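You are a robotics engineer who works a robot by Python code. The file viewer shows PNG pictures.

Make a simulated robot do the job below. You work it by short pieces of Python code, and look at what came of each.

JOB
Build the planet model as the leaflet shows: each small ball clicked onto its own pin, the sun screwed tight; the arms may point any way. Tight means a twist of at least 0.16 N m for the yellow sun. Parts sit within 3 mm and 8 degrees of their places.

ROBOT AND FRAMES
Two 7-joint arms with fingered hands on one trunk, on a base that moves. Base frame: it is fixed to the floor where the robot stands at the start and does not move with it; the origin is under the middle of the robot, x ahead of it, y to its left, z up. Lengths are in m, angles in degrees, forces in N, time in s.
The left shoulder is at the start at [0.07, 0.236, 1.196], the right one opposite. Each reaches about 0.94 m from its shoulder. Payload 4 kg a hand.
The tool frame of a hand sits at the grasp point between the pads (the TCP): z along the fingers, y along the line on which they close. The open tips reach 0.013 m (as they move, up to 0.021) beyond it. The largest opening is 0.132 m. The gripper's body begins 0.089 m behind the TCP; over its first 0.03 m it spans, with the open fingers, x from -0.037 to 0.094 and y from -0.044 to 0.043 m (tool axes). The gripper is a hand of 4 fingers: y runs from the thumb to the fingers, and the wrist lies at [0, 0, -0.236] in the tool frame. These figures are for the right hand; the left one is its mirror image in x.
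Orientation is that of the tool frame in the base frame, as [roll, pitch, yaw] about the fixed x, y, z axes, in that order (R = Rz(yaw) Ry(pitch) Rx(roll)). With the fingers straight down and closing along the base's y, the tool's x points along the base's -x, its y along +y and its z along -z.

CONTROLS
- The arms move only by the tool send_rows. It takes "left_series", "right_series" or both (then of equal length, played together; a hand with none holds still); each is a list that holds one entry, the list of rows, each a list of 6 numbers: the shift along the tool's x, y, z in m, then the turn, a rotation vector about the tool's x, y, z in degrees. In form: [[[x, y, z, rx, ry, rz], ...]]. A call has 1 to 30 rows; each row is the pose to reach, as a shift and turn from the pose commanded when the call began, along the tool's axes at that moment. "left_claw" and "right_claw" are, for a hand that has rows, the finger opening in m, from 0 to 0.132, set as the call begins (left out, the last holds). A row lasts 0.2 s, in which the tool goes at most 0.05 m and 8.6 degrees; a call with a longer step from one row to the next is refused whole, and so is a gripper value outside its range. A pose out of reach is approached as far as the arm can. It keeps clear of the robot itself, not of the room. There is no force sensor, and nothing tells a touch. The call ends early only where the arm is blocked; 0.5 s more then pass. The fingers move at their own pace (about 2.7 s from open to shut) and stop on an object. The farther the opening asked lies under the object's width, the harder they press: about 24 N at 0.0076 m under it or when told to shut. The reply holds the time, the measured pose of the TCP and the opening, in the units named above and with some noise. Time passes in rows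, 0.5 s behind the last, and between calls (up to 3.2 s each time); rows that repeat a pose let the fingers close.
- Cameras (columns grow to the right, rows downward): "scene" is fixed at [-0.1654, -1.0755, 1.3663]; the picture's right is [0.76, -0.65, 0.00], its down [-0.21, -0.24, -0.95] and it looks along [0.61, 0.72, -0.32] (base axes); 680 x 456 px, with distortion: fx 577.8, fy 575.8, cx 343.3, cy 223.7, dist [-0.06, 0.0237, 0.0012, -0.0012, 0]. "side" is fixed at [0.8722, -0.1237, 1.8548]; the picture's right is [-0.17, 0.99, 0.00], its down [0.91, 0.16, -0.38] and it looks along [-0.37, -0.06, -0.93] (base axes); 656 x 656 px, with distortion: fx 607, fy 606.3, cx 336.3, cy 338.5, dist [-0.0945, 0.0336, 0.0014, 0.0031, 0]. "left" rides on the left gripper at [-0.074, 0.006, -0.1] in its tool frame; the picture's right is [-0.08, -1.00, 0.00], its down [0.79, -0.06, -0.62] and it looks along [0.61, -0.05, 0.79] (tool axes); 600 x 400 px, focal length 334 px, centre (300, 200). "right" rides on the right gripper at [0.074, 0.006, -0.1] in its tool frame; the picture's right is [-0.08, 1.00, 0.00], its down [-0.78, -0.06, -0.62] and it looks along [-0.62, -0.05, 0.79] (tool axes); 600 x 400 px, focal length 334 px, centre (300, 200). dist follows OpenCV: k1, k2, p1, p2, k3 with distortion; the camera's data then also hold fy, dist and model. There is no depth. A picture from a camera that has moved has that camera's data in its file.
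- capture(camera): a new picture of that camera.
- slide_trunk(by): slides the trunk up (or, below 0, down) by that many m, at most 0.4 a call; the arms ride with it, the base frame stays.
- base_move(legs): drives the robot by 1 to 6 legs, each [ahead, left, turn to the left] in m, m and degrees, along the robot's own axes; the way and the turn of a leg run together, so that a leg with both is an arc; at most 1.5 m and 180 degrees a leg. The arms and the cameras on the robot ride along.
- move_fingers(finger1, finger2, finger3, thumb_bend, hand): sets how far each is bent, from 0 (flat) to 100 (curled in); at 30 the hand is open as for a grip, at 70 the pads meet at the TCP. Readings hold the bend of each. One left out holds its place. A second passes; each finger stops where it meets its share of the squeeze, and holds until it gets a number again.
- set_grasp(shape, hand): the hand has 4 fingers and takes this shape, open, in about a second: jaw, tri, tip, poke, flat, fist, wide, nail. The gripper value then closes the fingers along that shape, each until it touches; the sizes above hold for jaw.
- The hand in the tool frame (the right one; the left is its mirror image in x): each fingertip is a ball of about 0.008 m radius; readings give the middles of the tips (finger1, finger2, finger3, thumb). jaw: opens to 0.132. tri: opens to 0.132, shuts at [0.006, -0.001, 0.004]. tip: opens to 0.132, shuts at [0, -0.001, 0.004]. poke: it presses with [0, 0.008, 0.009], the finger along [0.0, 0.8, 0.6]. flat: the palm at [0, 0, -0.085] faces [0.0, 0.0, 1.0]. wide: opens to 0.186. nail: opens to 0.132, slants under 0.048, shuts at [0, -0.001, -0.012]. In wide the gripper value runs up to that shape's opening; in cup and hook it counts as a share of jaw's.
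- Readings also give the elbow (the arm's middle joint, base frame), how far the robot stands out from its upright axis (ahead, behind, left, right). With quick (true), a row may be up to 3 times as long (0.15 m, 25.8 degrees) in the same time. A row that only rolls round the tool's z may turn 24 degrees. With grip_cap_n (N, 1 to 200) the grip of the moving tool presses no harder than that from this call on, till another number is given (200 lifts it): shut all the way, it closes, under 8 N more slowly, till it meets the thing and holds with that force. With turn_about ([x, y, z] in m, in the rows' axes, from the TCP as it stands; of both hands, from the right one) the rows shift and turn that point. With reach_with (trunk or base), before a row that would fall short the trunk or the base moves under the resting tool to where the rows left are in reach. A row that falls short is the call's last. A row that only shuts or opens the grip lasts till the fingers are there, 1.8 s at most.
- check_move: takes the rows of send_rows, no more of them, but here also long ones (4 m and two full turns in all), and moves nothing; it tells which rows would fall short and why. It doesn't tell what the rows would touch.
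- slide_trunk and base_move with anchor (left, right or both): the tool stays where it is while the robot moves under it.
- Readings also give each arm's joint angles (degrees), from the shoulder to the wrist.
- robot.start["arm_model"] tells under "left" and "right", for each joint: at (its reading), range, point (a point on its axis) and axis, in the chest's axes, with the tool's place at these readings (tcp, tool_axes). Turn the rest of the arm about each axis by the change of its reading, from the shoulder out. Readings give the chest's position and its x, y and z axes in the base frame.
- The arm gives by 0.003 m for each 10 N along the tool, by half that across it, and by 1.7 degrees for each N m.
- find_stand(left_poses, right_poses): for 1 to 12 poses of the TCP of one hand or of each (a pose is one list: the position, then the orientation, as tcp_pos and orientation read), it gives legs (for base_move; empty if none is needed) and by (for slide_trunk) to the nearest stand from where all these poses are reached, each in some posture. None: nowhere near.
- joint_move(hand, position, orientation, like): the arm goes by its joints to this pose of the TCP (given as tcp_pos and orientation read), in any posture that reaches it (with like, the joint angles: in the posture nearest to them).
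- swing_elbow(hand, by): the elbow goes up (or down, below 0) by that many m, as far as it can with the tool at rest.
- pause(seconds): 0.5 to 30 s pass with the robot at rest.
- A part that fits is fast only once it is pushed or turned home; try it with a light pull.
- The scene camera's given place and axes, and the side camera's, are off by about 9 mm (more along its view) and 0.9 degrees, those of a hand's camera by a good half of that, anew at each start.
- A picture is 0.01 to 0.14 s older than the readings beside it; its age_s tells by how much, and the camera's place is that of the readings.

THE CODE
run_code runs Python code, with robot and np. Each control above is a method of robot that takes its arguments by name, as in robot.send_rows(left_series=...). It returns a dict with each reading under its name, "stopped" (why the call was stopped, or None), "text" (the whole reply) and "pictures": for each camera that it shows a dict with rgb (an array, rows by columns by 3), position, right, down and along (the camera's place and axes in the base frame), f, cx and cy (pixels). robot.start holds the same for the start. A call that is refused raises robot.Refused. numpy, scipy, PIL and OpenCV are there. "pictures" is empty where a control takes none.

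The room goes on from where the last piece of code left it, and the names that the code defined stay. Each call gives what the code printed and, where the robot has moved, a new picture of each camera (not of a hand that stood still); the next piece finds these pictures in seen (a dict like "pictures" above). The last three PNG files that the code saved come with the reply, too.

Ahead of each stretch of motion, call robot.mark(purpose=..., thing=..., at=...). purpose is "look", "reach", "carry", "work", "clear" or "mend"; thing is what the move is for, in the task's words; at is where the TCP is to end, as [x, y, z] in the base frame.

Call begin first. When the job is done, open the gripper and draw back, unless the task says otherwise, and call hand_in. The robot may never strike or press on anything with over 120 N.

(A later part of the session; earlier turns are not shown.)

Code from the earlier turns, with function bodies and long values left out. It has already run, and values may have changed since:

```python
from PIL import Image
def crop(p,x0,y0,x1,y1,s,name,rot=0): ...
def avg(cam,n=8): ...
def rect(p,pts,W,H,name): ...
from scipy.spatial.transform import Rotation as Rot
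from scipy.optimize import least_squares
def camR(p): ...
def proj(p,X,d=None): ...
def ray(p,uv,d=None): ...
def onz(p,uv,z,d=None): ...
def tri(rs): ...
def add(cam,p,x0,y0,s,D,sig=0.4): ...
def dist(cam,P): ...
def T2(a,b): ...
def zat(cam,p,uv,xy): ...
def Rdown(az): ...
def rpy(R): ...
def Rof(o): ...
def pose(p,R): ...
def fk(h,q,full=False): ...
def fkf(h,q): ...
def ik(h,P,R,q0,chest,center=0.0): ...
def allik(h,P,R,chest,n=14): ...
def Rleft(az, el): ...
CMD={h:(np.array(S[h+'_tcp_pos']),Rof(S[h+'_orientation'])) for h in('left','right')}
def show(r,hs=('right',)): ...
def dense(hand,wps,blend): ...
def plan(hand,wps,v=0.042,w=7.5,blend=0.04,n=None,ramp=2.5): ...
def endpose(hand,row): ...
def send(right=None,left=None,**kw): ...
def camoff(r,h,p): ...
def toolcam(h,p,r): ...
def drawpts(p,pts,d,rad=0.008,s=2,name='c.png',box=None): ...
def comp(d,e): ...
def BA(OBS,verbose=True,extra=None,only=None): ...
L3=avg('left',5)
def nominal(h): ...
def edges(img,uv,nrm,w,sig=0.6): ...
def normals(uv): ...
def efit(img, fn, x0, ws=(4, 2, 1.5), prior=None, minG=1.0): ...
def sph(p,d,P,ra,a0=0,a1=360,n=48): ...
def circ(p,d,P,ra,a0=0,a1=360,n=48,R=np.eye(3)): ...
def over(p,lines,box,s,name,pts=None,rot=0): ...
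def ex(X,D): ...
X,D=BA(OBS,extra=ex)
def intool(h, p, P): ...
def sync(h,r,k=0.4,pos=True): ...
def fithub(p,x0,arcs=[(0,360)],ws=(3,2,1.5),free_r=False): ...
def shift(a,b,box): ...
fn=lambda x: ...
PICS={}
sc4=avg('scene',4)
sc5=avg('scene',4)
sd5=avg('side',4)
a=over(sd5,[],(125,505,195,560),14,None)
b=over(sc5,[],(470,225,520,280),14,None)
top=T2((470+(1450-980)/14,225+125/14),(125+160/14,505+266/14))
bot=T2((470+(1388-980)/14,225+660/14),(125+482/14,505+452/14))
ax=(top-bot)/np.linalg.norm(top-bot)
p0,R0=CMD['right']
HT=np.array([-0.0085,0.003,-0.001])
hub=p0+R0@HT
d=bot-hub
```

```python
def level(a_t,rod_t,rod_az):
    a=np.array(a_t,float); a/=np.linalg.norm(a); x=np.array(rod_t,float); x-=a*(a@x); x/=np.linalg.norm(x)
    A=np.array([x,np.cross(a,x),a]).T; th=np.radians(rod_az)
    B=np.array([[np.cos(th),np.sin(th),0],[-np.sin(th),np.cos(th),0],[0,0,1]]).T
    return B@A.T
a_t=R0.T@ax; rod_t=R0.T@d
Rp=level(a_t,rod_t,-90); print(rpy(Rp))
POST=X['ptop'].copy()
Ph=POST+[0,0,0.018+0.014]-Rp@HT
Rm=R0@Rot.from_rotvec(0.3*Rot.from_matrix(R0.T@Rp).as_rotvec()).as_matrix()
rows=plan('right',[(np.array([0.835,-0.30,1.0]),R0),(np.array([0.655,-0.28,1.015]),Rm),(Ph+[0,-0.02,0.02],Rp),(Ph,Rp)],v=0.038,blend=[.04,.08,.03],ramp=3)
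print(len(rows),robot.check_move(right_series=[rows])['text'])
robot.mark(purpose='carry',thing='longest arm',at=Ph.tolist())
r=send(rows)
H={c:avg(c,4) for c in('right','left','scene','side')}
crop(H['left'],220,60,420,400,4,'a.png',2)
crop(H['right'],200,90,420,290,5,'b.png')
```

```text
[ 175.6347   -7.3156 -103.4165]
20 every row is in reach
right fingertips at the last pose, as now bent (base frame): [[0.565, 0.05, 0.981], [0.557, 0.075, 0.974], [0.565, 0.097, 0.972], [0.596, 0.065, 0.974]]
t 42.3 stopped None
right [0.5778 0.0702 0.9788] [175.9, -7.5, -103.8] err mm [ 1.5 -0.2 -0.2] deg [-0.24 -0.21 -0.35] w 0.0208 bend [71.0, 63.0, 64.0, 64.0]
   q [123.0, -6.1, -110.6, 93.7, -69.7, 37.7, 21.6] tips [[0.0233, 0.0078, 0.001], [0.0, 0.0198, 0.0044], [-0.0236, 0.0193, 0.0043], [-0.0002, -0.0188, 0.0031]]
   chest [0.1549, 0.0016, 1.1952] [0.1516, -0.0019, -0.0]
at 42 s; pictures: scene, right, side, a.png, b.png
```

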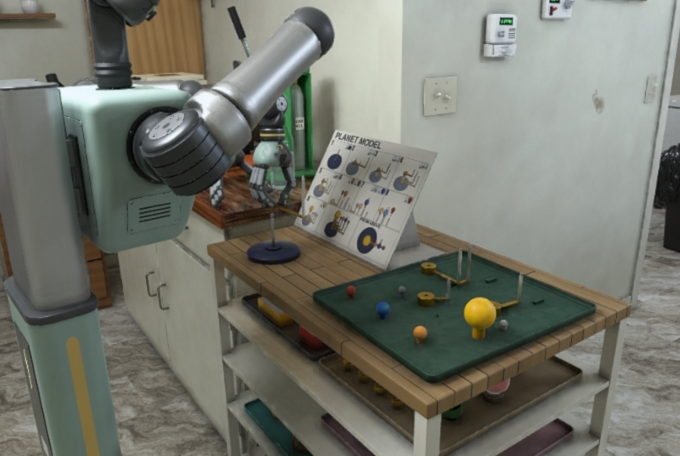

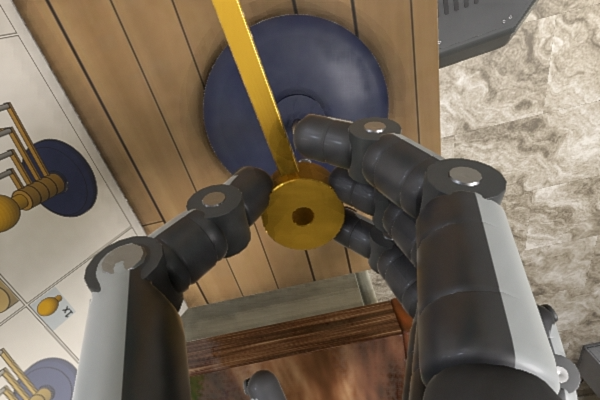

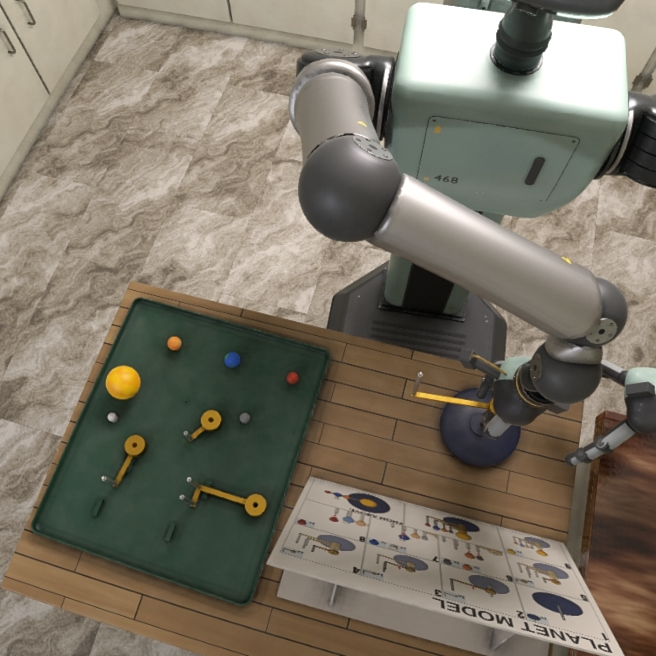

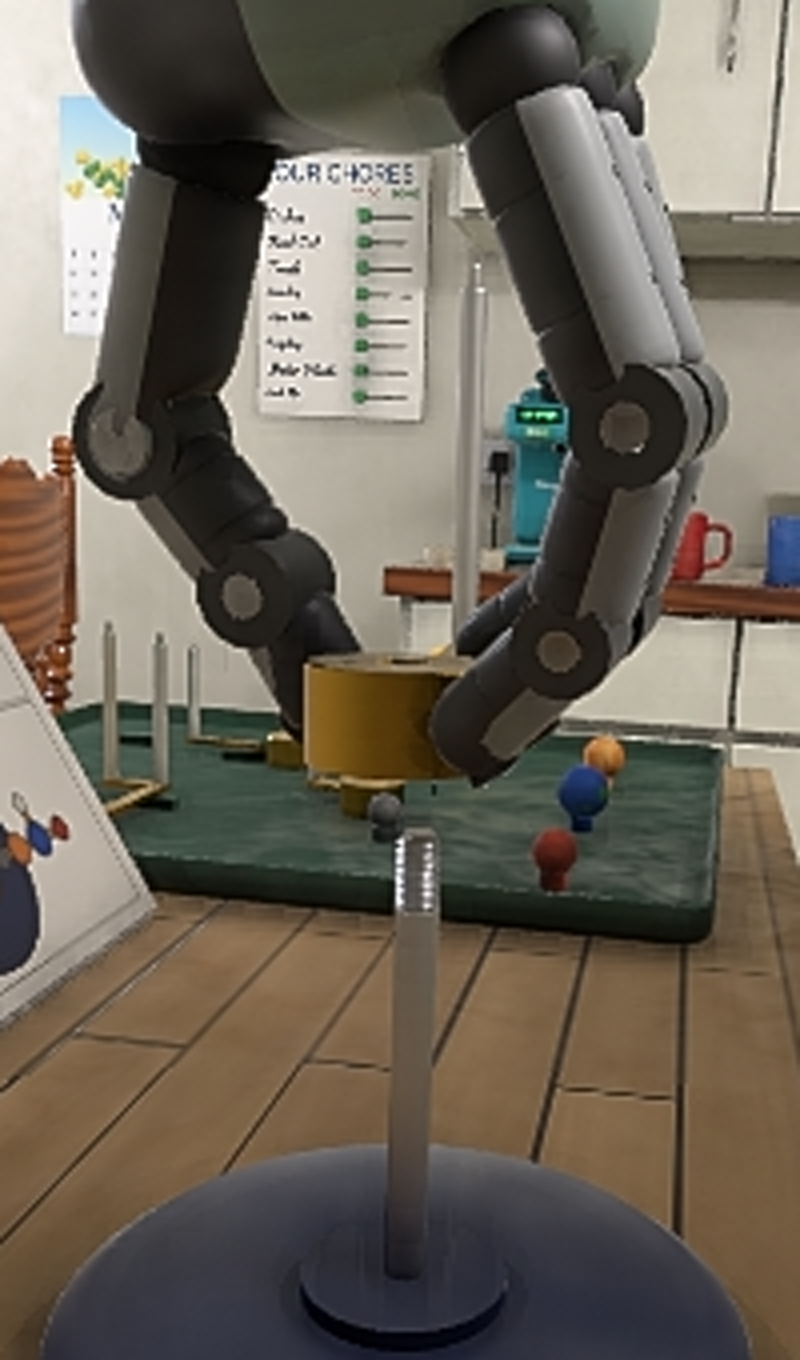

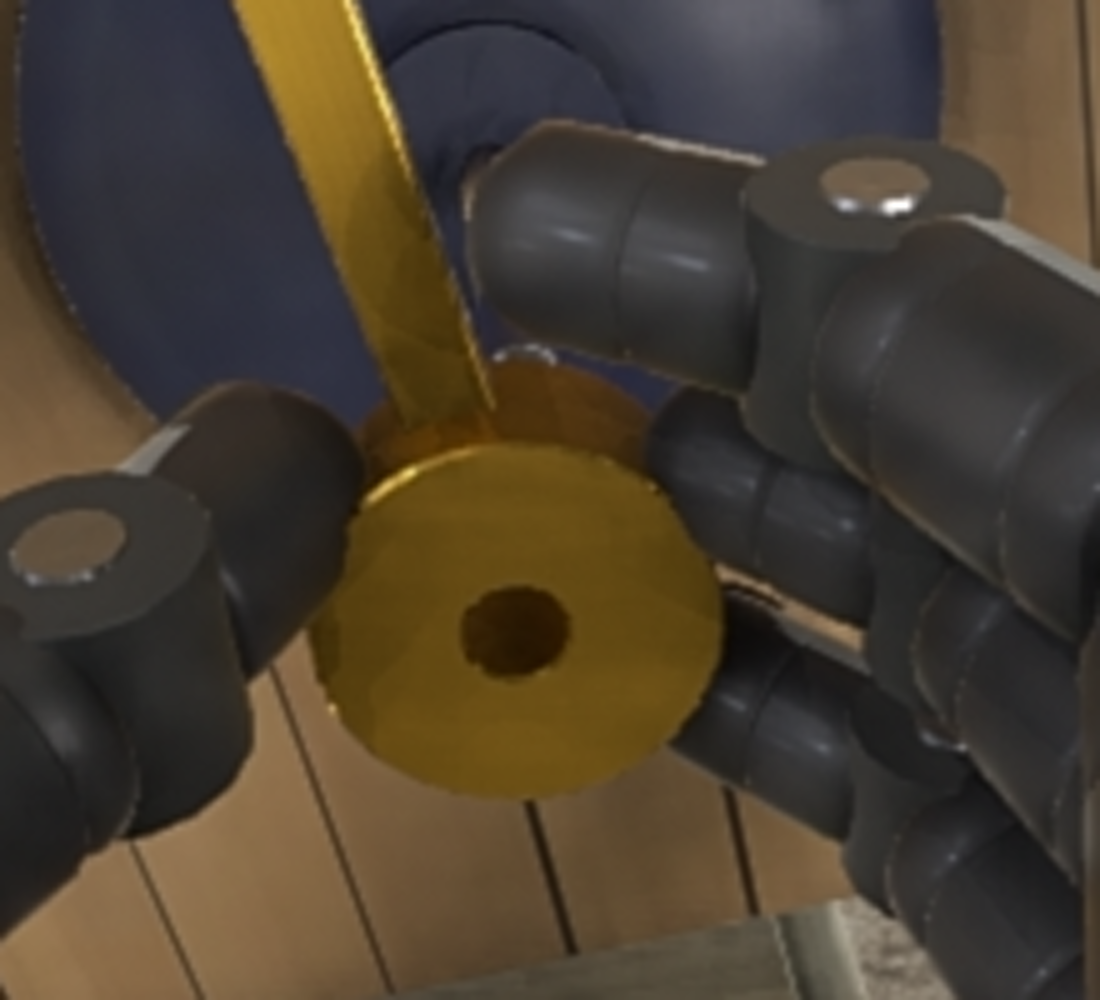

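```python
def frame(ax):
    ax=np.array(ax,float); ax/=np.linalg.norm(ax); x=np.array([1.,0,0])-ax*ax[0]; x/=np.linalg.norm(x); return np.array([x,np.cross(ax,x),ax]).T
def cyl(p,d,A,B,ra,side=(1,-1),n=14):
    c,_=ray(p,(300,200),d); ax=(B-A)/np.linalg.norm(B-A); v=(c-A)-ax*((c-A)@ax); Lr=np.linalg.norm(v); v/=Lr; w=np.cross(ax,v); k=ra/Lr
    return [proj(p,np.linspace(A,B,n)+ra*(k*v+s*np.sqrt(1-k*k)*w),d) for s in side]
def mfit(items,x0,prior,ws=(3,1.5,1.2),minG=1.0,fs=0.35):
    # items: list of (picture, fn(x)->polylines)
    x0=np.array(x0,float); x=x0.copy(); prior=np.array(prior,float)
    for w in ws:
        dat=[]
        for p,fn in items:
            L=fn(x); uv=np.vstack(L); n=np.vstack([normals(l) for l in L]); e,g=edges(p['rgb'],uv,n,w)
            ok=(g>minG)&(uv[:,0]>2)&(uv[:,1]>2)&(uv[:,0]<p['rgb'].shape[1]-2)&(uv[:,1]<p['rgb'].shape[0]-2); dat.append((fn,e,n,ok))
        def f(y):
            r=np.concatenate([((np.vstack(fn(y))-e)*n).sum(1)[ok] for fn,e,n,ok in dat])
            r=np.sign(r)*np.sqrt(np.log1p((r/fs)**2))*0.6
            return np.r_[r,(y-x0)/prior]
        s=least_squares(f,x,x_scale=prior,max_nfev=25); x=s.x
    sd=np.sqrt(np.diag(np.linalg.inv(s.jac.T@s.jac)))
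    return x,sd,[e[ok] for fn,e,n,ok in dat]
PE=[.001]*3+[.002]*3
ZB=X['pbot'][2]
# base dimensions from the clear view L3
def basefn(p,d,xy,zt,zb,rp,rb,rB,zB):
    return cyl(p,d,np.r_[xy,zb+.004],np.r_[xy,zt-.016],rp)+cyl(p,d,np.r_[xy,zt-.012],np.r_[xy,zt-.002],rp,n=6)+[circ(p,d,np.r_[xy,zb],rb,20,160,20),circ(p,d,np.r_[xy,zt],rp-.0005,-130,-50,8),circ(p,d,np.r_[xy,zB],rB,-180,0,30)]
fn=lambda x:basefn(L3,D['left']+L3['e'],x[:2],*x[2:])
x,sd,E=mfit([(L3,fn)],[*POST,ZB,.004,.02,.067,.848],[.001,.0005,.002,.002,.001,.002,.003,.004]); print(x,sd*1000)
over(L3,fn(x),(225,0,425,220),5,'a.png',E[0],2)
```

```text
[0.5754 0.0793 0.9474 0.8598 0.0039 0.0198 0.0643 0.853 ] [0.0928 0.4905 0.2017 0.4855 0.091  0.395  0.5355 0.5318]
at 42 s; pictures: a.png
```

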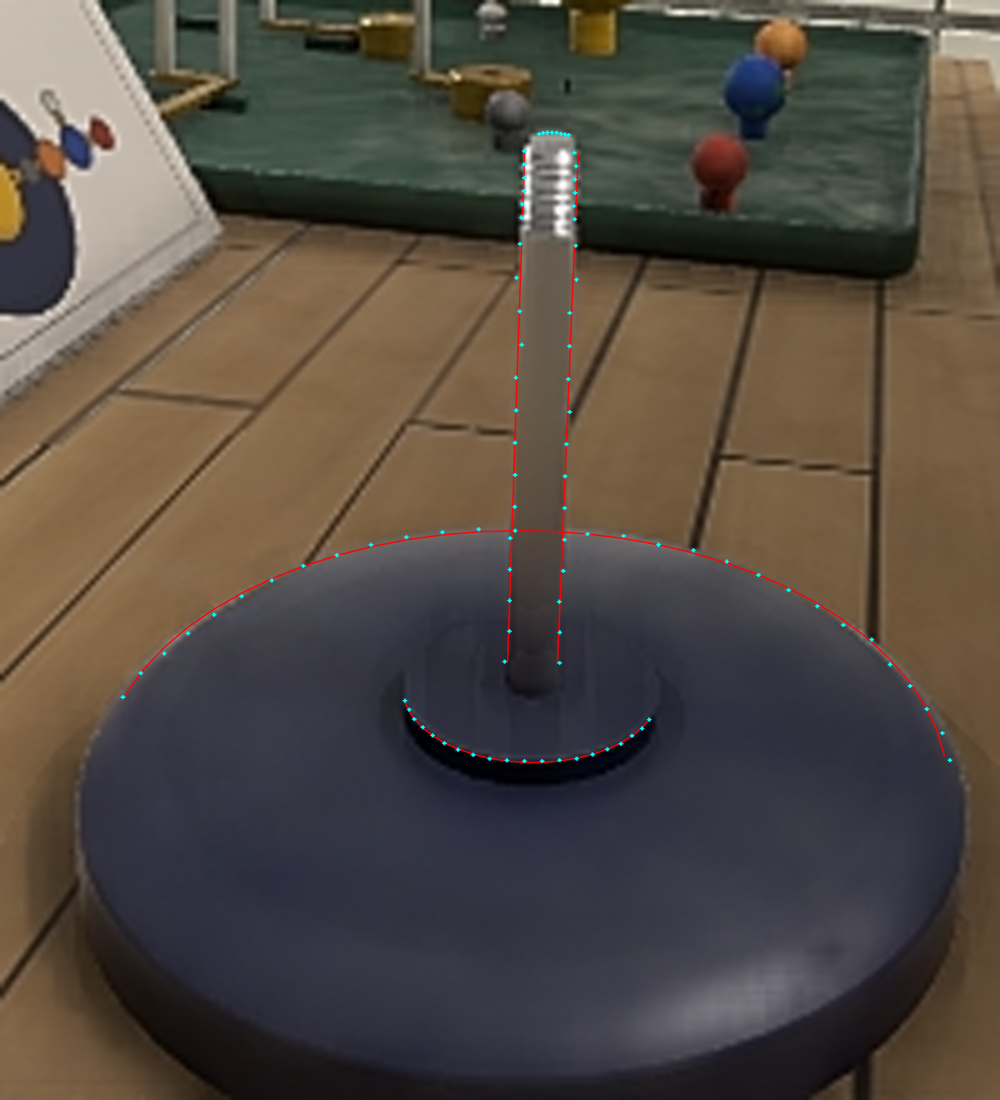

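```python
PXY=np.array([0.5754,0.0793]); ZT=0.9474; ZB=0.8598
def Lstatic(p,d,zlow=ZB+.004,ztop=ZT-.016,top=True,boss=True):
    L=cyl(p,d,np.r_[PXY,zlow],np.r_[PXY,ztop],.0039)+[circ(p,d,np.r_[PXY,.853],.0643,-180,0,20)]
    if boss: L+=[circ(p,d,np.r_[PXY,ZB],.0198,20,160,20)]
    if top: L+=[circ(p,d,np.r_[PXY,ZT],.0034,-130,-50,8)]
    return L
pL,pR=H['left'],H['right']
# first guess
dl=D['left']+L3['e']
c1=tri([ray(pR,(303.2,216.6),D['right']),ray(pL,(420-408/4,400-660/4),D['left'])]); print(c1)
print('post top predicted L',proj(pL,np.r_[PXY,ZT],D['left']),'R',proj(pR,np.r_[PXY,ZT],D['right']),'boss R',proj(pR,np.r_[PXY,ZB],D['right']))
def hubL(x):
    d=D['left']+x[:6]; C=x[12:15]; F=frame([x[15],x[16],1]); a=F[:,2]
    return Lstatic(pL,d)+cyl(pL,d,C-a*.016,C-a*.002,x[18],side=(1,),n=10)+[circ(pL,d,C-a*x[19],x[17],15,115,14,F),circ(pL,d,C,x[17],20,130,14,F),circ(pL,d,C,.0042,0,360,16,F)]
def hubR(x):
    d=D['right']+x[6:12]; C=x[12:15]; F=frame([x[15],x[16],1])
    return [circ(pR,d,C,x[17],-110,-60,10,F),circ(pR,d,C,x[17],10,190,30,F),circ(pR,d,C,.0042,0,360,20,F),circ(pR,d,np.r_[PXY,ZB],.0198,-150,-60,14),circ(pR,d,np.r_[PXY,x[21]],x[20],-170,-10,30),circ(pR,d,np.r_[PXY,ZT],.0036,-140,-60,6)]
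x0=np.r_[np.zeros(12),c1,0,0,.0168,.0172,.018,.0665,.842]
x,sd,E=mfit([(pL,hubL),(pR,hubR)],x0,PE+PE+[.003]*3+[.05]*2+[.0003,.0003,.0005,.002,.004],ws=(4,2,1.2))
print(x[:6],x[6:12]); print('hub',x[12:15],'off mm',(x[12:14]-PXY)*1000,'sd',sd[12:15]*1000,'tilt',np.degrees(x[15:17]),np.degrees(sd[15:17]),x[17:])
over(pL,hubL(x),(260,160,370,260),9,'a.png',E[0],2); over(pR,hubR(x),(195,0,400,260),4,'b.png',E[1])
a=over(H['side'],[],(400,360,500,420),10,None); b=over(H['scene'],[],(250,165,320,225),10,None); Image.fromarray(np.hstack([a,b])).save('c.png')
```

```text
[0.5777 0.081  0.978 ]
post top predicted L [[316.2914 192.7495]] R [[303.0579 178.1833]] boss R [[295.2534 124.4163]]
[ 0.0007  0.0005  0.0005 -0.0005  0.0008  0.0004] [-0.0012  0.0002  0.0008  0.     -0.0015 -0.0004]
hub [0.5794 0.0806 0.978 ] off mm [4.024  1.2754] sd [0.2066 0.3561 0.2135] tilt [ 1.5017 -1.2482] [0.5455 0.5309] [0.0169 0.0172 0.0178 0.0676 0.8489]
at 42 s; pictures: a.png, b.png, c.png
```

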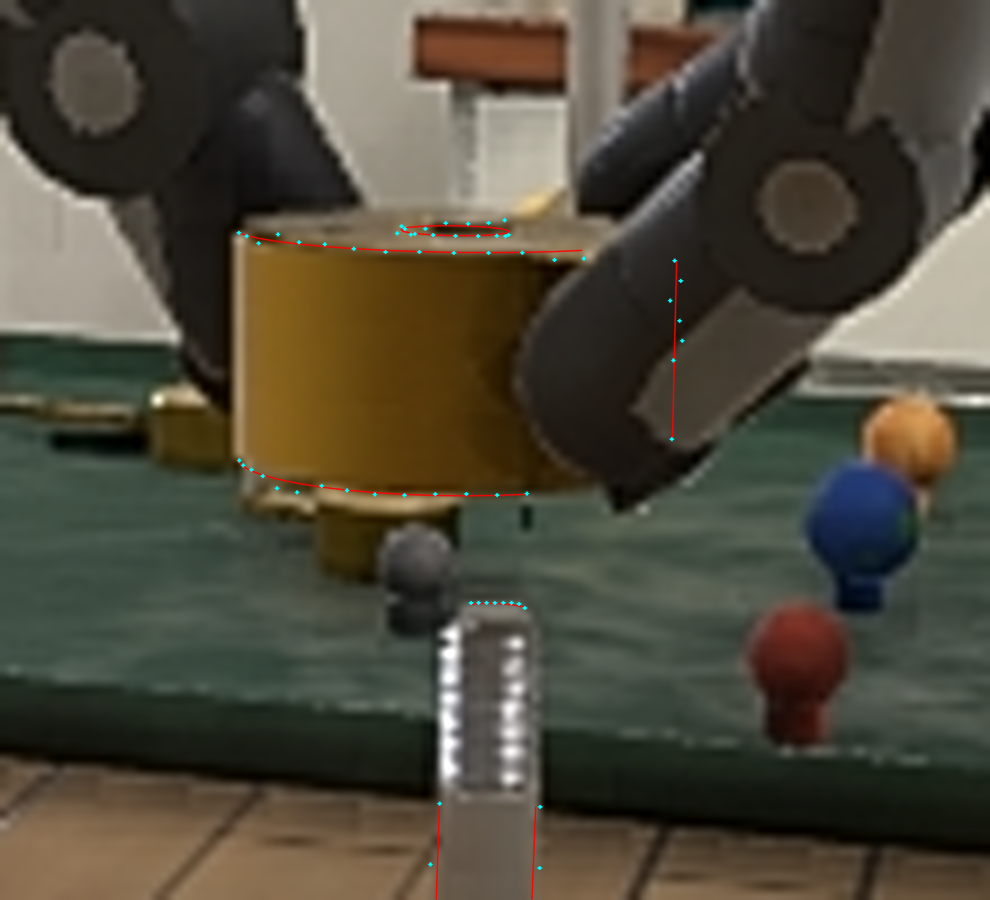

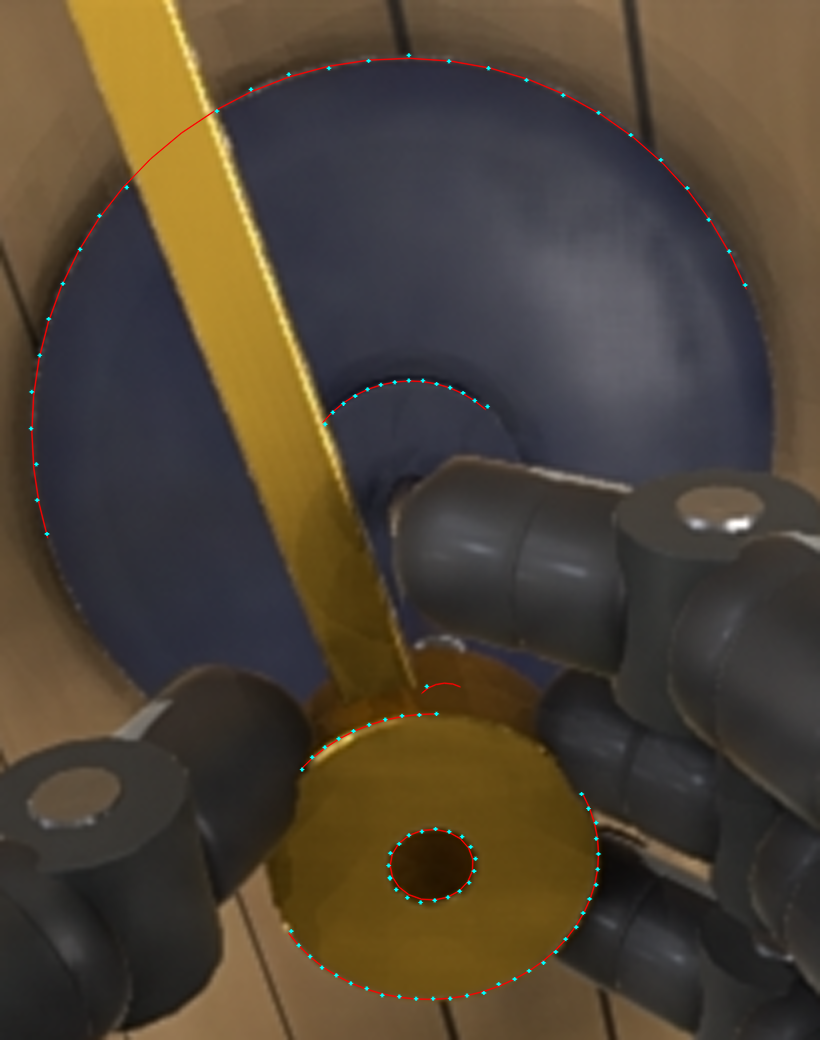

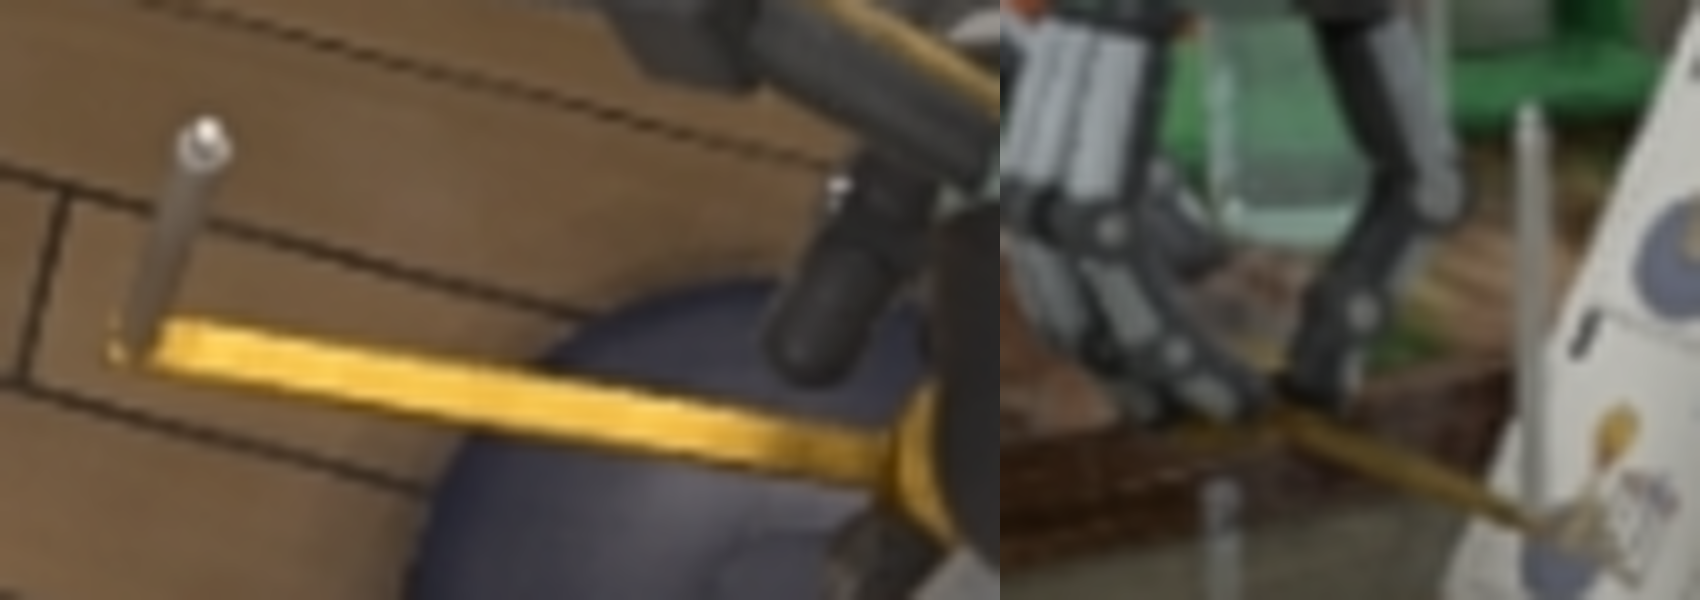

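```python
top=T2((302.9,175.3),(420.6,373.0)); bot=T2((303.5,216.8),(413.7,394.2)); ax=(top-bot)/np.linalg.norm(top-bot); print(top,bot,np.degrees(ax[:2]))
print('top via left+side',tri([ray(pL,(300.75,334.5),D['left']+x[:6]),ray(H['side'],(420.6,373.0),D['side'])]))
def hubL(x):
    d=D['left']+x[:6]; C=x[12:15]; F=frame([x[15],x[16],1]); a=F[:,2]; B=C+F@np.array([.1292*np.cos(x[22]),.1292*np.sin(x[22]),0])
    return Lstatic(pL,d)+cyl(pL,d,C-a*.016,C-a*.002,x[18],side=(-1,),n=10)+[circ(pL,d,C-a*x[19],x[17],15,115,14,F),circ(pL,d,C,x[17],20,130,14,F),circ(pL,d,C,.0042,0,360,16,F)]+cyl(pL,d,B+a*.008,B+a*.07,.0038)+[circ(pL,d,B+a*.0888,.0012,-150,-30,5,F)]
def hubR(x):
    d=D['right']+x[6:12]; C=x[12:15]; F=frame([x[15],x[16],1])
    return [circ(pR,d,C,x[17],-110,-60,10,F),circ(pR,d,C,x[17],40,190,30,F),circ(pR,d,C,.0042,0,360,20,F),circ(pR,d,np.r_[PXY,ZB],.0198,-150,-60,14),circ(pR,d,np.r_[PXY,x[21]],x[20],-170,-10,30),circ(pR,d,C-F[:,2]*x[19],x[17],-150,-110,8,F)]
x0=np.r_[x[:15],ax[:2],x[17:22],np.arctan2(*(bot-x[12:15])[[1,0]])]
x,sd,E=mfit([(pL,hubL),(pR,hubR)],x0,PE+PE+[.003]*3+[.02]*2+[.0003,.0003,.0005,.002,.004,.03],ws=(3,2,1.2))
print('hub',x[12:15],'off mm',(x[12:14]-PXY)*1000,'sd',sd[12:15]*1000,'tilt',np.degrees(x[15:17]),np.degrees(sd[15:17]),x[17:22],np.degrees(x[22]))
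over(pL,hubL(x),(260,160,370,345),6,'a.png',E[0],2)
```

```text
[ 0.579  -0.0517  1.0666] [ 0.5782 -0.0492  0.9685] [ 0.4764 -1.4644]
top via left+side [ 0.5787 -0.0514  1.0661]
hub [0.5795 0.0805 0.978 ] off mm [4.0516 1.171 ] sd [0.2009 0.3495 0.1952] tilt [ 1.13   -0.6483] [0.3822 0.1574] [0.0169 0.017  0.0177 0.0674 0.8499] -91.07060079326264
at 42 s; pictures: a.png
```

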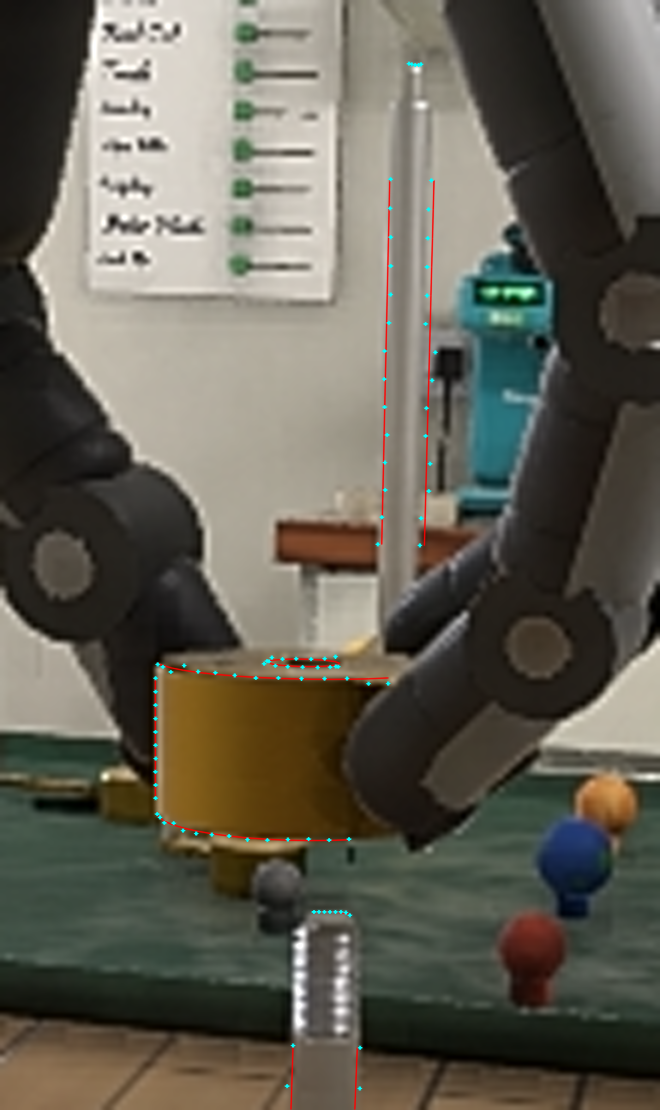

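```python
def adjust(C,tilt,Ct):
    p,R=CMD['right']; a=np.r_[tilt,1.]; a/=np.linalg.norm(a); Rc=Rot.from_rotvec(np.cross(a,[0,0,1.])).as_matrix()
    return np.array(Ct)-Rc@(np.array(C)-p),Rc@R
Pn,Rn=adjust(x[12:15],np.radians([0.7,-0.7]),np.r_[PXY,ZT+.0178+.0025])
robot.mark(purpose='carry',thing='longest arm',at=Pn.tolist())
r=send(plan('right',[(Pn,Rn)],n=3,ramp=1.2))
xh=x.copy()
H={c:avg(c,4) for c in('right','left')}; pL,pR=H['left'],H['right']
x0=np.r_[np.zeros(12),PXY,ZT+.0203,0,0,.0169,.017,.0178,.0675,.8495,xh[22]]
def poseguess(p,cam,P,uv):
    s=least_squares(lambda e:np.r_[(proj(p,P,D[cam]+e)-uv).ravel()/.3,e/PE],np.zeros(6),x_scale=PE); return s.x
x0[:6]=poseguess(pL,'left',np.array([np.r_[PXY,ZT],np.r_[PXY,ZB]]),proj(H0L if 'H0L' in globals() else pL,np.array([np.r_[PXY,ZT],np.r_[PXY,ZB]]),D['left']+xh[:6]))
x,sd,E=mfit([(pL,hubL),(pR,hubR)],x0,PE+PE+[.002]*3+[.02]*2+[.0001,.0001,.0002,.0005,.002,.03],ws=(4,2,1.2))
print('hub',x[12:15],'off mm',(x[12:14]-PXY)*1000,'sd',sd[12:15]*1000,'tilt',np.degrees(x[15:17]),np.degrees(sd[15:17]),x[17:22],np.degrees(x[22]))
over(pL,hubL(x),(260,150,370,345),6,'a.png',E[0],2); over(pR,hubR(x),(195,0,400,260),4,'b.png',E[1])
```

```text
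t 43.2 stopped None
right [0.5736 0.0687 0.9678] [176.5, -7.8, -103.9] err mm [ 1.4 -0.5 -1. ] deg [ 0.03 -0.02 -0.37] w 0.0209 bend [71.0, 63.0, 64.0, 64.0]
   q [122.0, -6.5, -110.7, 94.7, -69.4, 36.0, 22.9] tips [[0.0233, 0.0078, 0.001], [0.0, 0.0198, 0.0044], [-0.0236, 0.0193, 0.0043], [-0.0002, -0.0188, 0.0031]]
   chest [0.1549, 0.0015, 1.1952] [0.1516, -0.0019, -0.0]
hub [0.5754 0.0797 0.9672] off mm [0.0497 0.3937] sd [0.1707 0.3064 0.2549] tilt [-0.2346 -0.7547] [0.362  0.1718] [0.0169 0.017  0.0177 0.0676 0.8492] -90.87851030298137
at 43 s; pictures: scene, right, side, a.png, b.png
```

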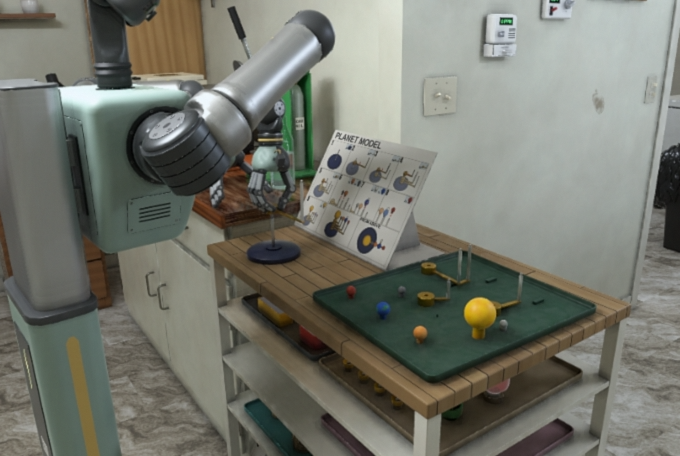

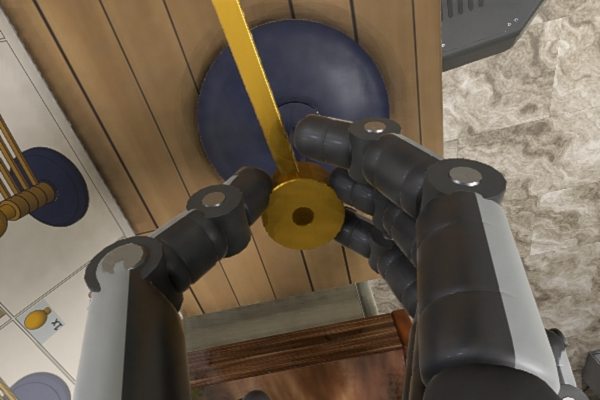

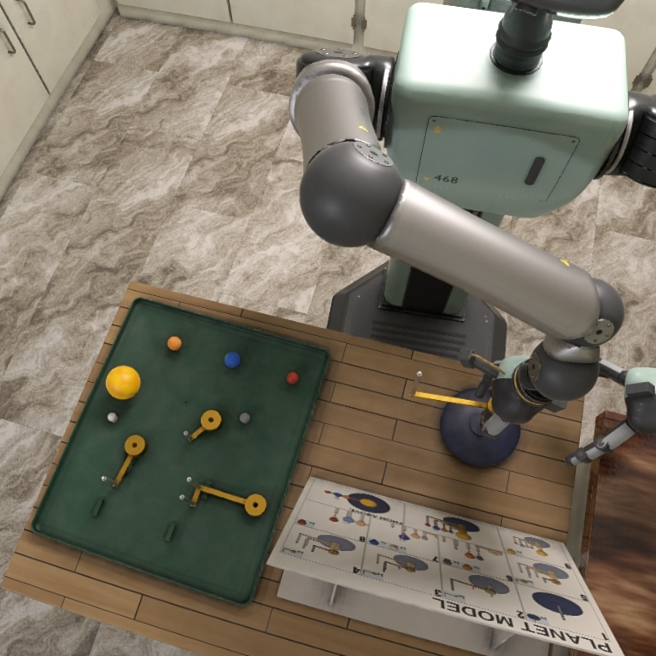

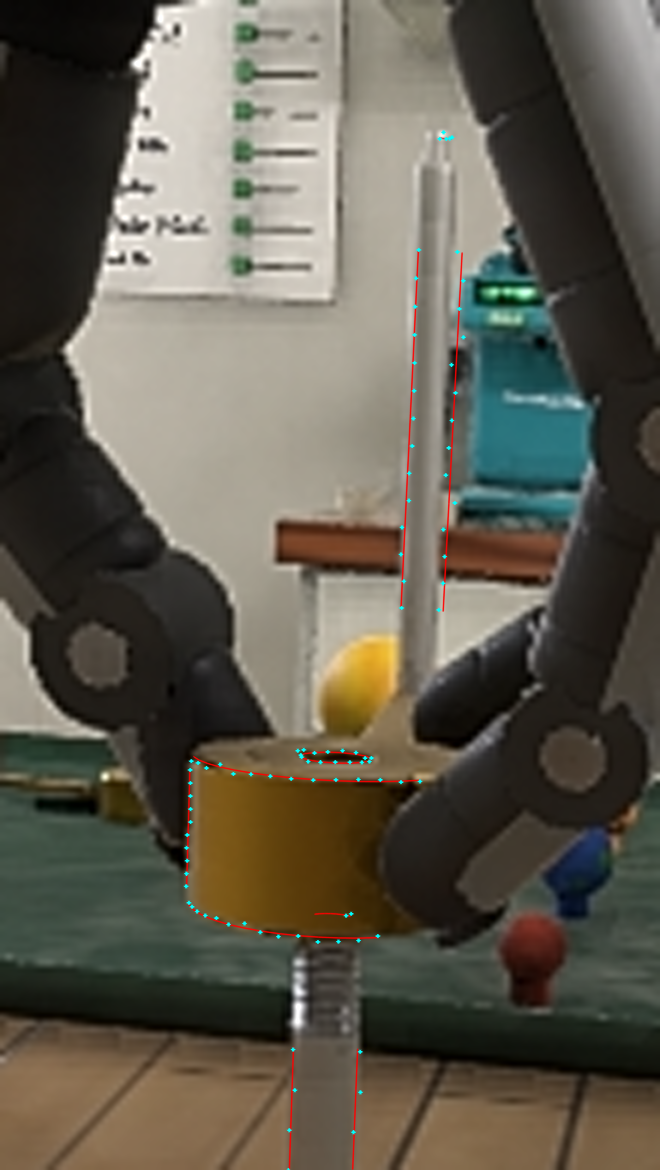

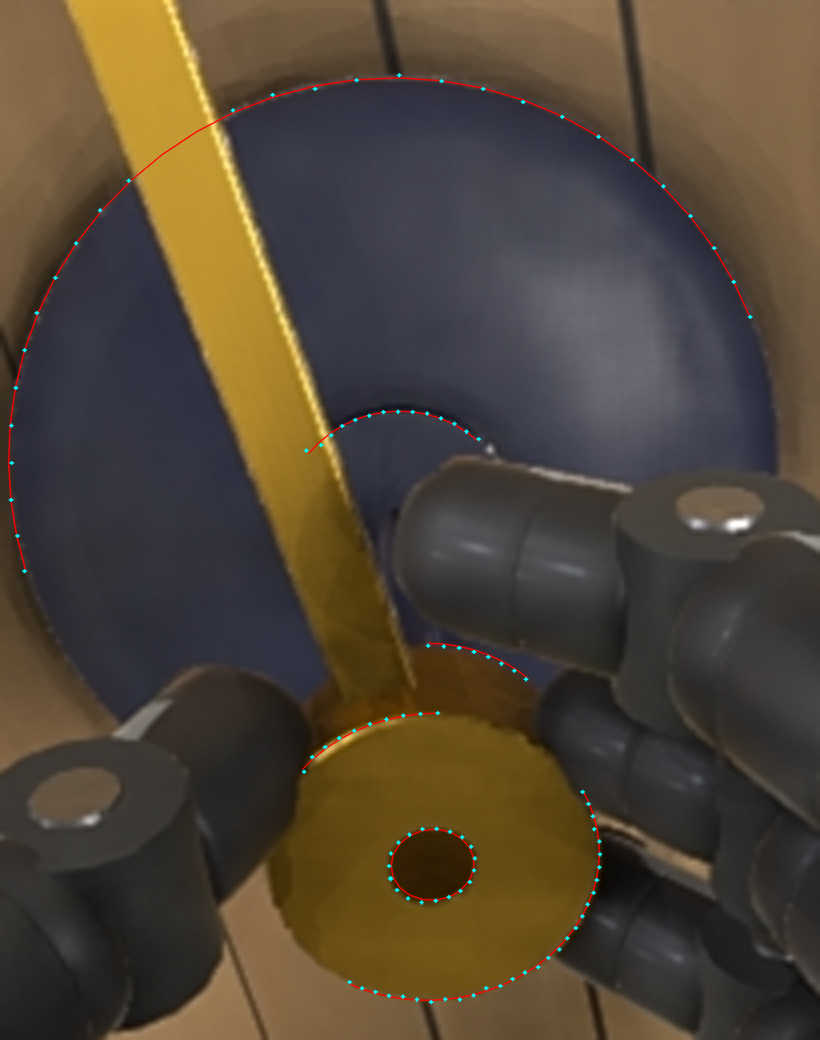

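```python
Pn,Rn=adjust(x[12:15],np.radians([0.,-0.9]),np.r_[PXY,ZT+.0178+.001])
Pd=Pn+[0,0,-.010]
robot.mark(purpose='carry',thing='longest arm',at=Pd.tolist())
r=send(plan('right',[(Pn,Rn),(Pd,Rn)],v=.004,w=1,blend=.001,ramp=1))
H2={c:avg(c,3) for c in('right','left')}
print('hub in hand shift',shift(H['right']['rgb'],H2['right']['rgb'],(290,203,318,232)),'base in left',shift(H['left']['rgb'],H2['left']['rgb'],(225,10,420,120)))
Image.fromarray(np.hstack([over(q['left'],[],(260,120,370,345),4,None,rot=2) for q in(H,H2)])).save('a.png')
```

```text
t 44.5 stopped None
right [0.5747 0.069  0.9568] [176.7, -8.6, -103.8] err mm [ 2.6  0.1 -1.1] deg [ 0.1  -0.03 -0.24] w 0.0209 bend [71.0, 63.0, 64.0, 64.0]
   q [121.0, -7.5, -111.6, 94.0, -69.3, 35.3, 22.9] tips [[0.0233, 0.0078, 0.001], [0.0, 0.0198, 0.0044], [-0.0236, 0.0193, 0.0043], [-0.0002, -0.0188, 0.0031]]
   chest [0.1547, 0.0011, 1.1952] [0.1516, -0.002, -0.0]
hub in hand shift (array([-0.0337,  0.213 ], dtype=float32), 0.9720314780410944) base in left (array([ 0.198, -0.235], dtype=float32), 0.9922081675118456)
at 45 s; pictures: scene, right, side, a.png
```

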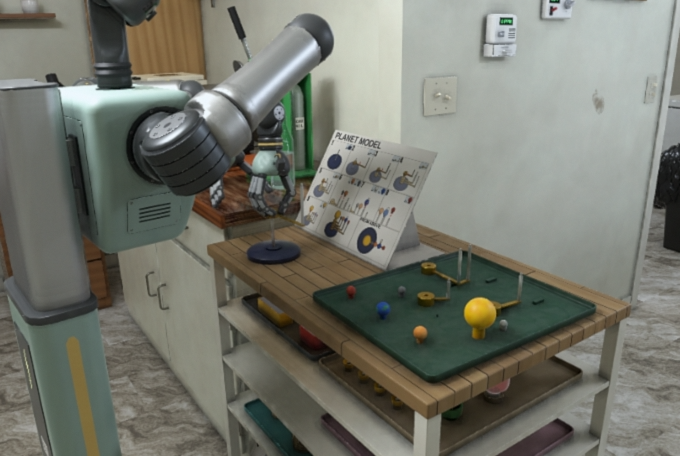

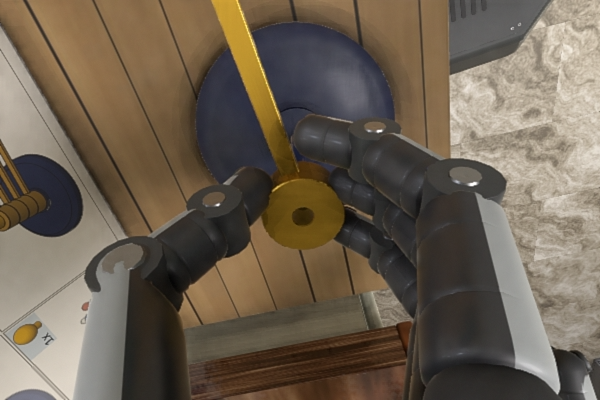

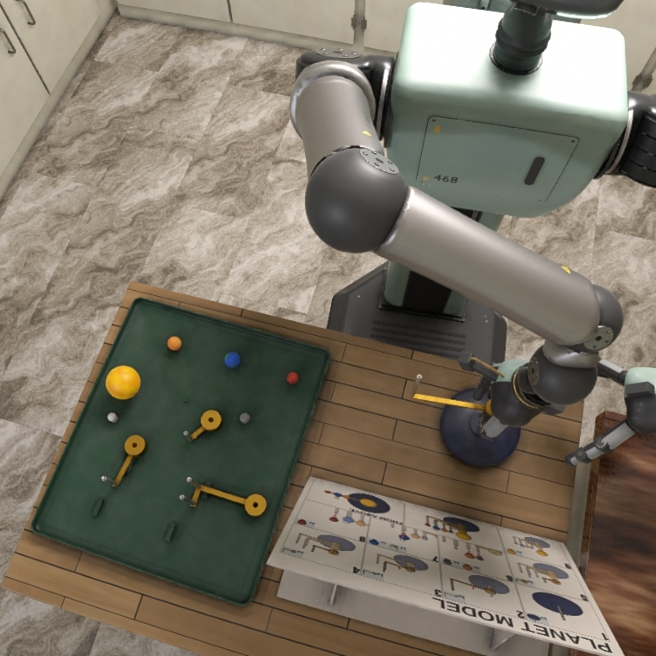

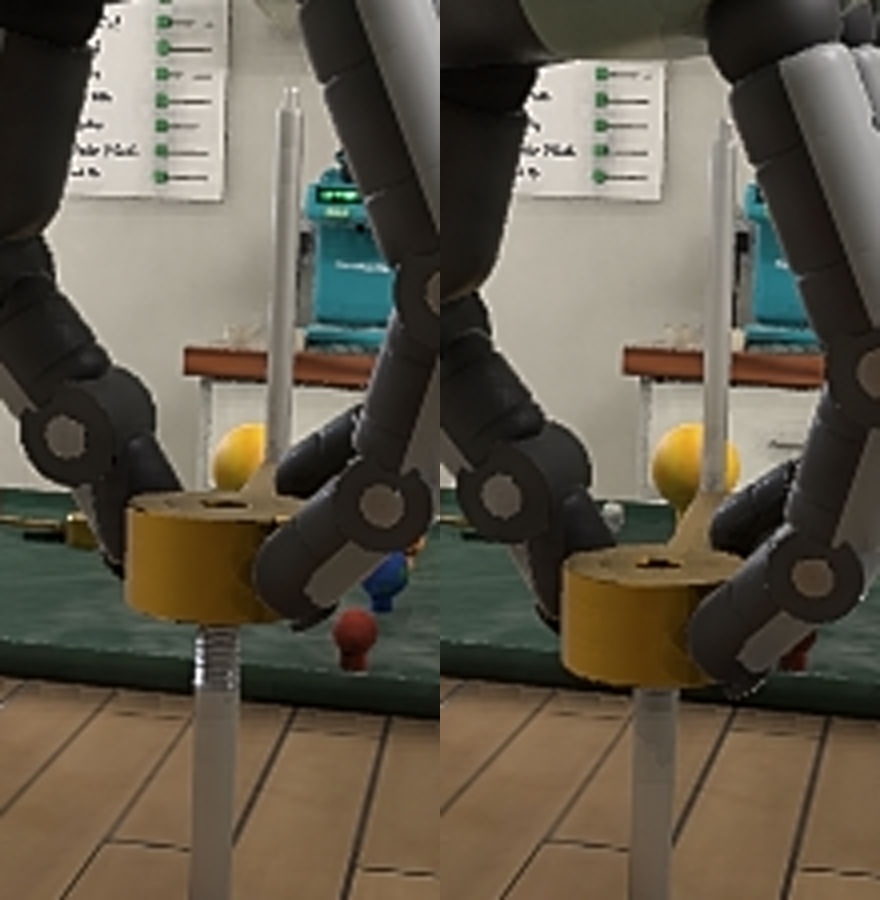

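```python
p,R=CMD['right']; Pd=p+[0,0,-.0788]
robot.mark(purpose='carry',thing='longest arm',at=Pd.tolist())
r=send(plan('right',[(Pd,R)],v=.012,ramp=2.5))
H3={c:avg(c,3) for c in('right','left')}
print('hub in hand shift',shift(H2['right']['rgb'],H3['right']['rgb'],(282,222,325,252)),'base in left',shift(H2['left']['rgb'],H3['left']['rgb'],(225,0,420,45)))
d=D['left']+x[:6]
over(H3['left'],[circ(pL,d,np.r_[PXY,ZB+.0178],.0169),circ(pL,d,np.r_[PXY,ZB],.0169,0,180)],(225,0,425,260),4,'a.png',rot=2)
```

```text
t 46.6 stopped None
right [0.5742 0.069  0.8792] [176.7, -9.0, -103.7] err mm [2.1 0.1 0.1] deg [-0.28  0.07 -0.14] w 0.0209 bend [71.0, 63.0, 63.0, 64.0]
   q [113.3, -10.0, -117.2, 93.1, -64.6, 27.9, 24.5] tips [[0.0233, 0.0078, 0.001], [0.0, 0.0198, 0.0044], [-0.0236, 0.0193, 0.0043], [-0.0002, -0.0188, 0.0031]]
   chest [0.1544, 0.0016, 1.1947] [0.1516, -0.0019, -0.0]
Traceback (most recent call last):
  File "code41", line 6, in <module>
    print('hub in hand shift',shift(H2['right']['rgb'],H3['right']['rgb'],(282,222,325,252)),'base in left',shift(H2['left']['rgb'],H3['left']['rgb'],(225,0,420,45)))
                              ~~~~~^^^^^^^^^^^^^^^^^^^^^^^^^^^^^^^^^^^^^^^^^^^^^^^^^^^^^^^^^
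  File "code24", line 6, in shift
    cc,W=cv2.findTransformECC(A,B,np.eye(2,3,dtype=np.float32),cv2.MOTION_TRANSLATION,(3,100,1e-6),None,1); return W[:,2],cc
         ~~~~~~~~~~~~~~~~~~~~^^^^^^^^^^^^^^^^^^^^^^^^^^^^^^^^^^^^^^^^^^^^^^^^^^^^^^^^^^^^^^^^^^^^^^^^^^^^^
cv2.error: OpenCV(4.12.0) /io/opencv/modules/video/src/ecc.cpp:589: error: (-7:Iterations do not converge) The algorithm stopped before its convergence. The correlation is going to be minimized. Images may be uncorrelated or non-overlapped in function 'findTransformECC'
at 47 s; pictures: scene, right, side
```

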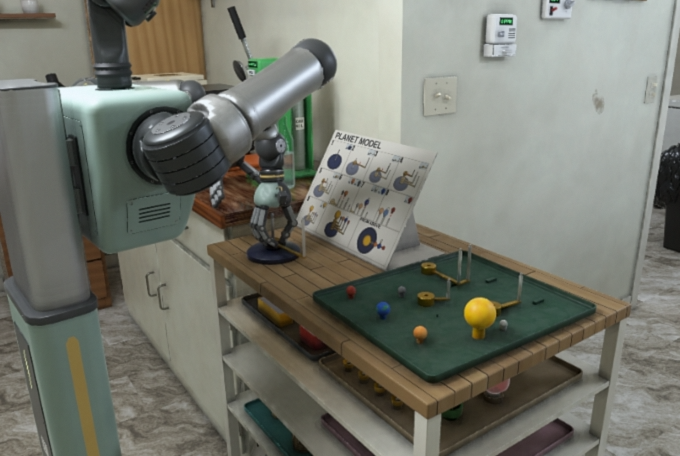

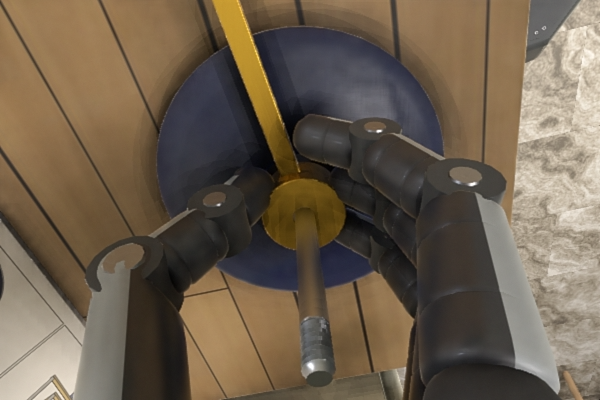

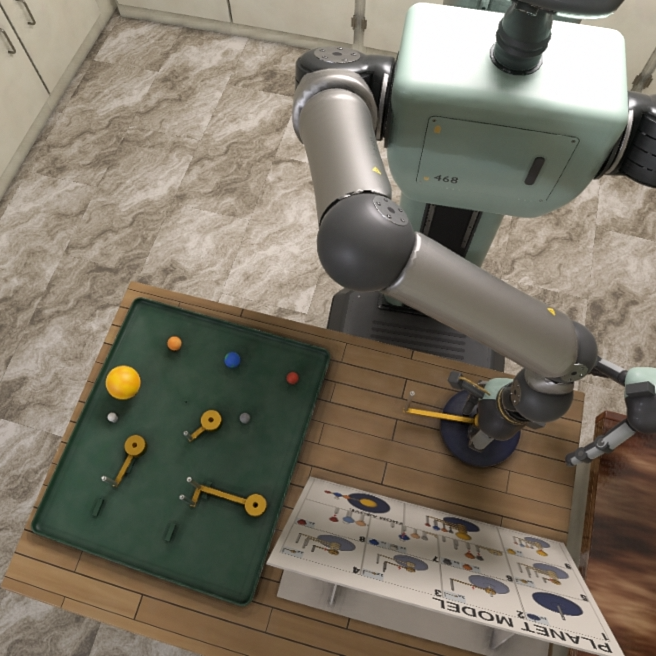

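```python
_shift=shift
def shift(a,b,box):
    try: return np.round(_shift(a,b,box)[0],2)
    except Exception as e: return None
print('base in left',shift(H2['left']['rgb'],H3['left']['rgb'],(225,0,420,45)))
d=D['left']+x[:6]
over(H3['left'],[circ(pL,d,np.r_[PXY,ZB+.0178],.0169),circ(pL,d,np.r_[PXY,ZB],.0169,0,180)],(245,30,395,210),6,'a.png',rot=2)
crop(H3['right'],270,290,370,400,8,'b.png')
```

```text
base in left [0.18 0.17]
at 47 s; pictures: a.png, b.png
```

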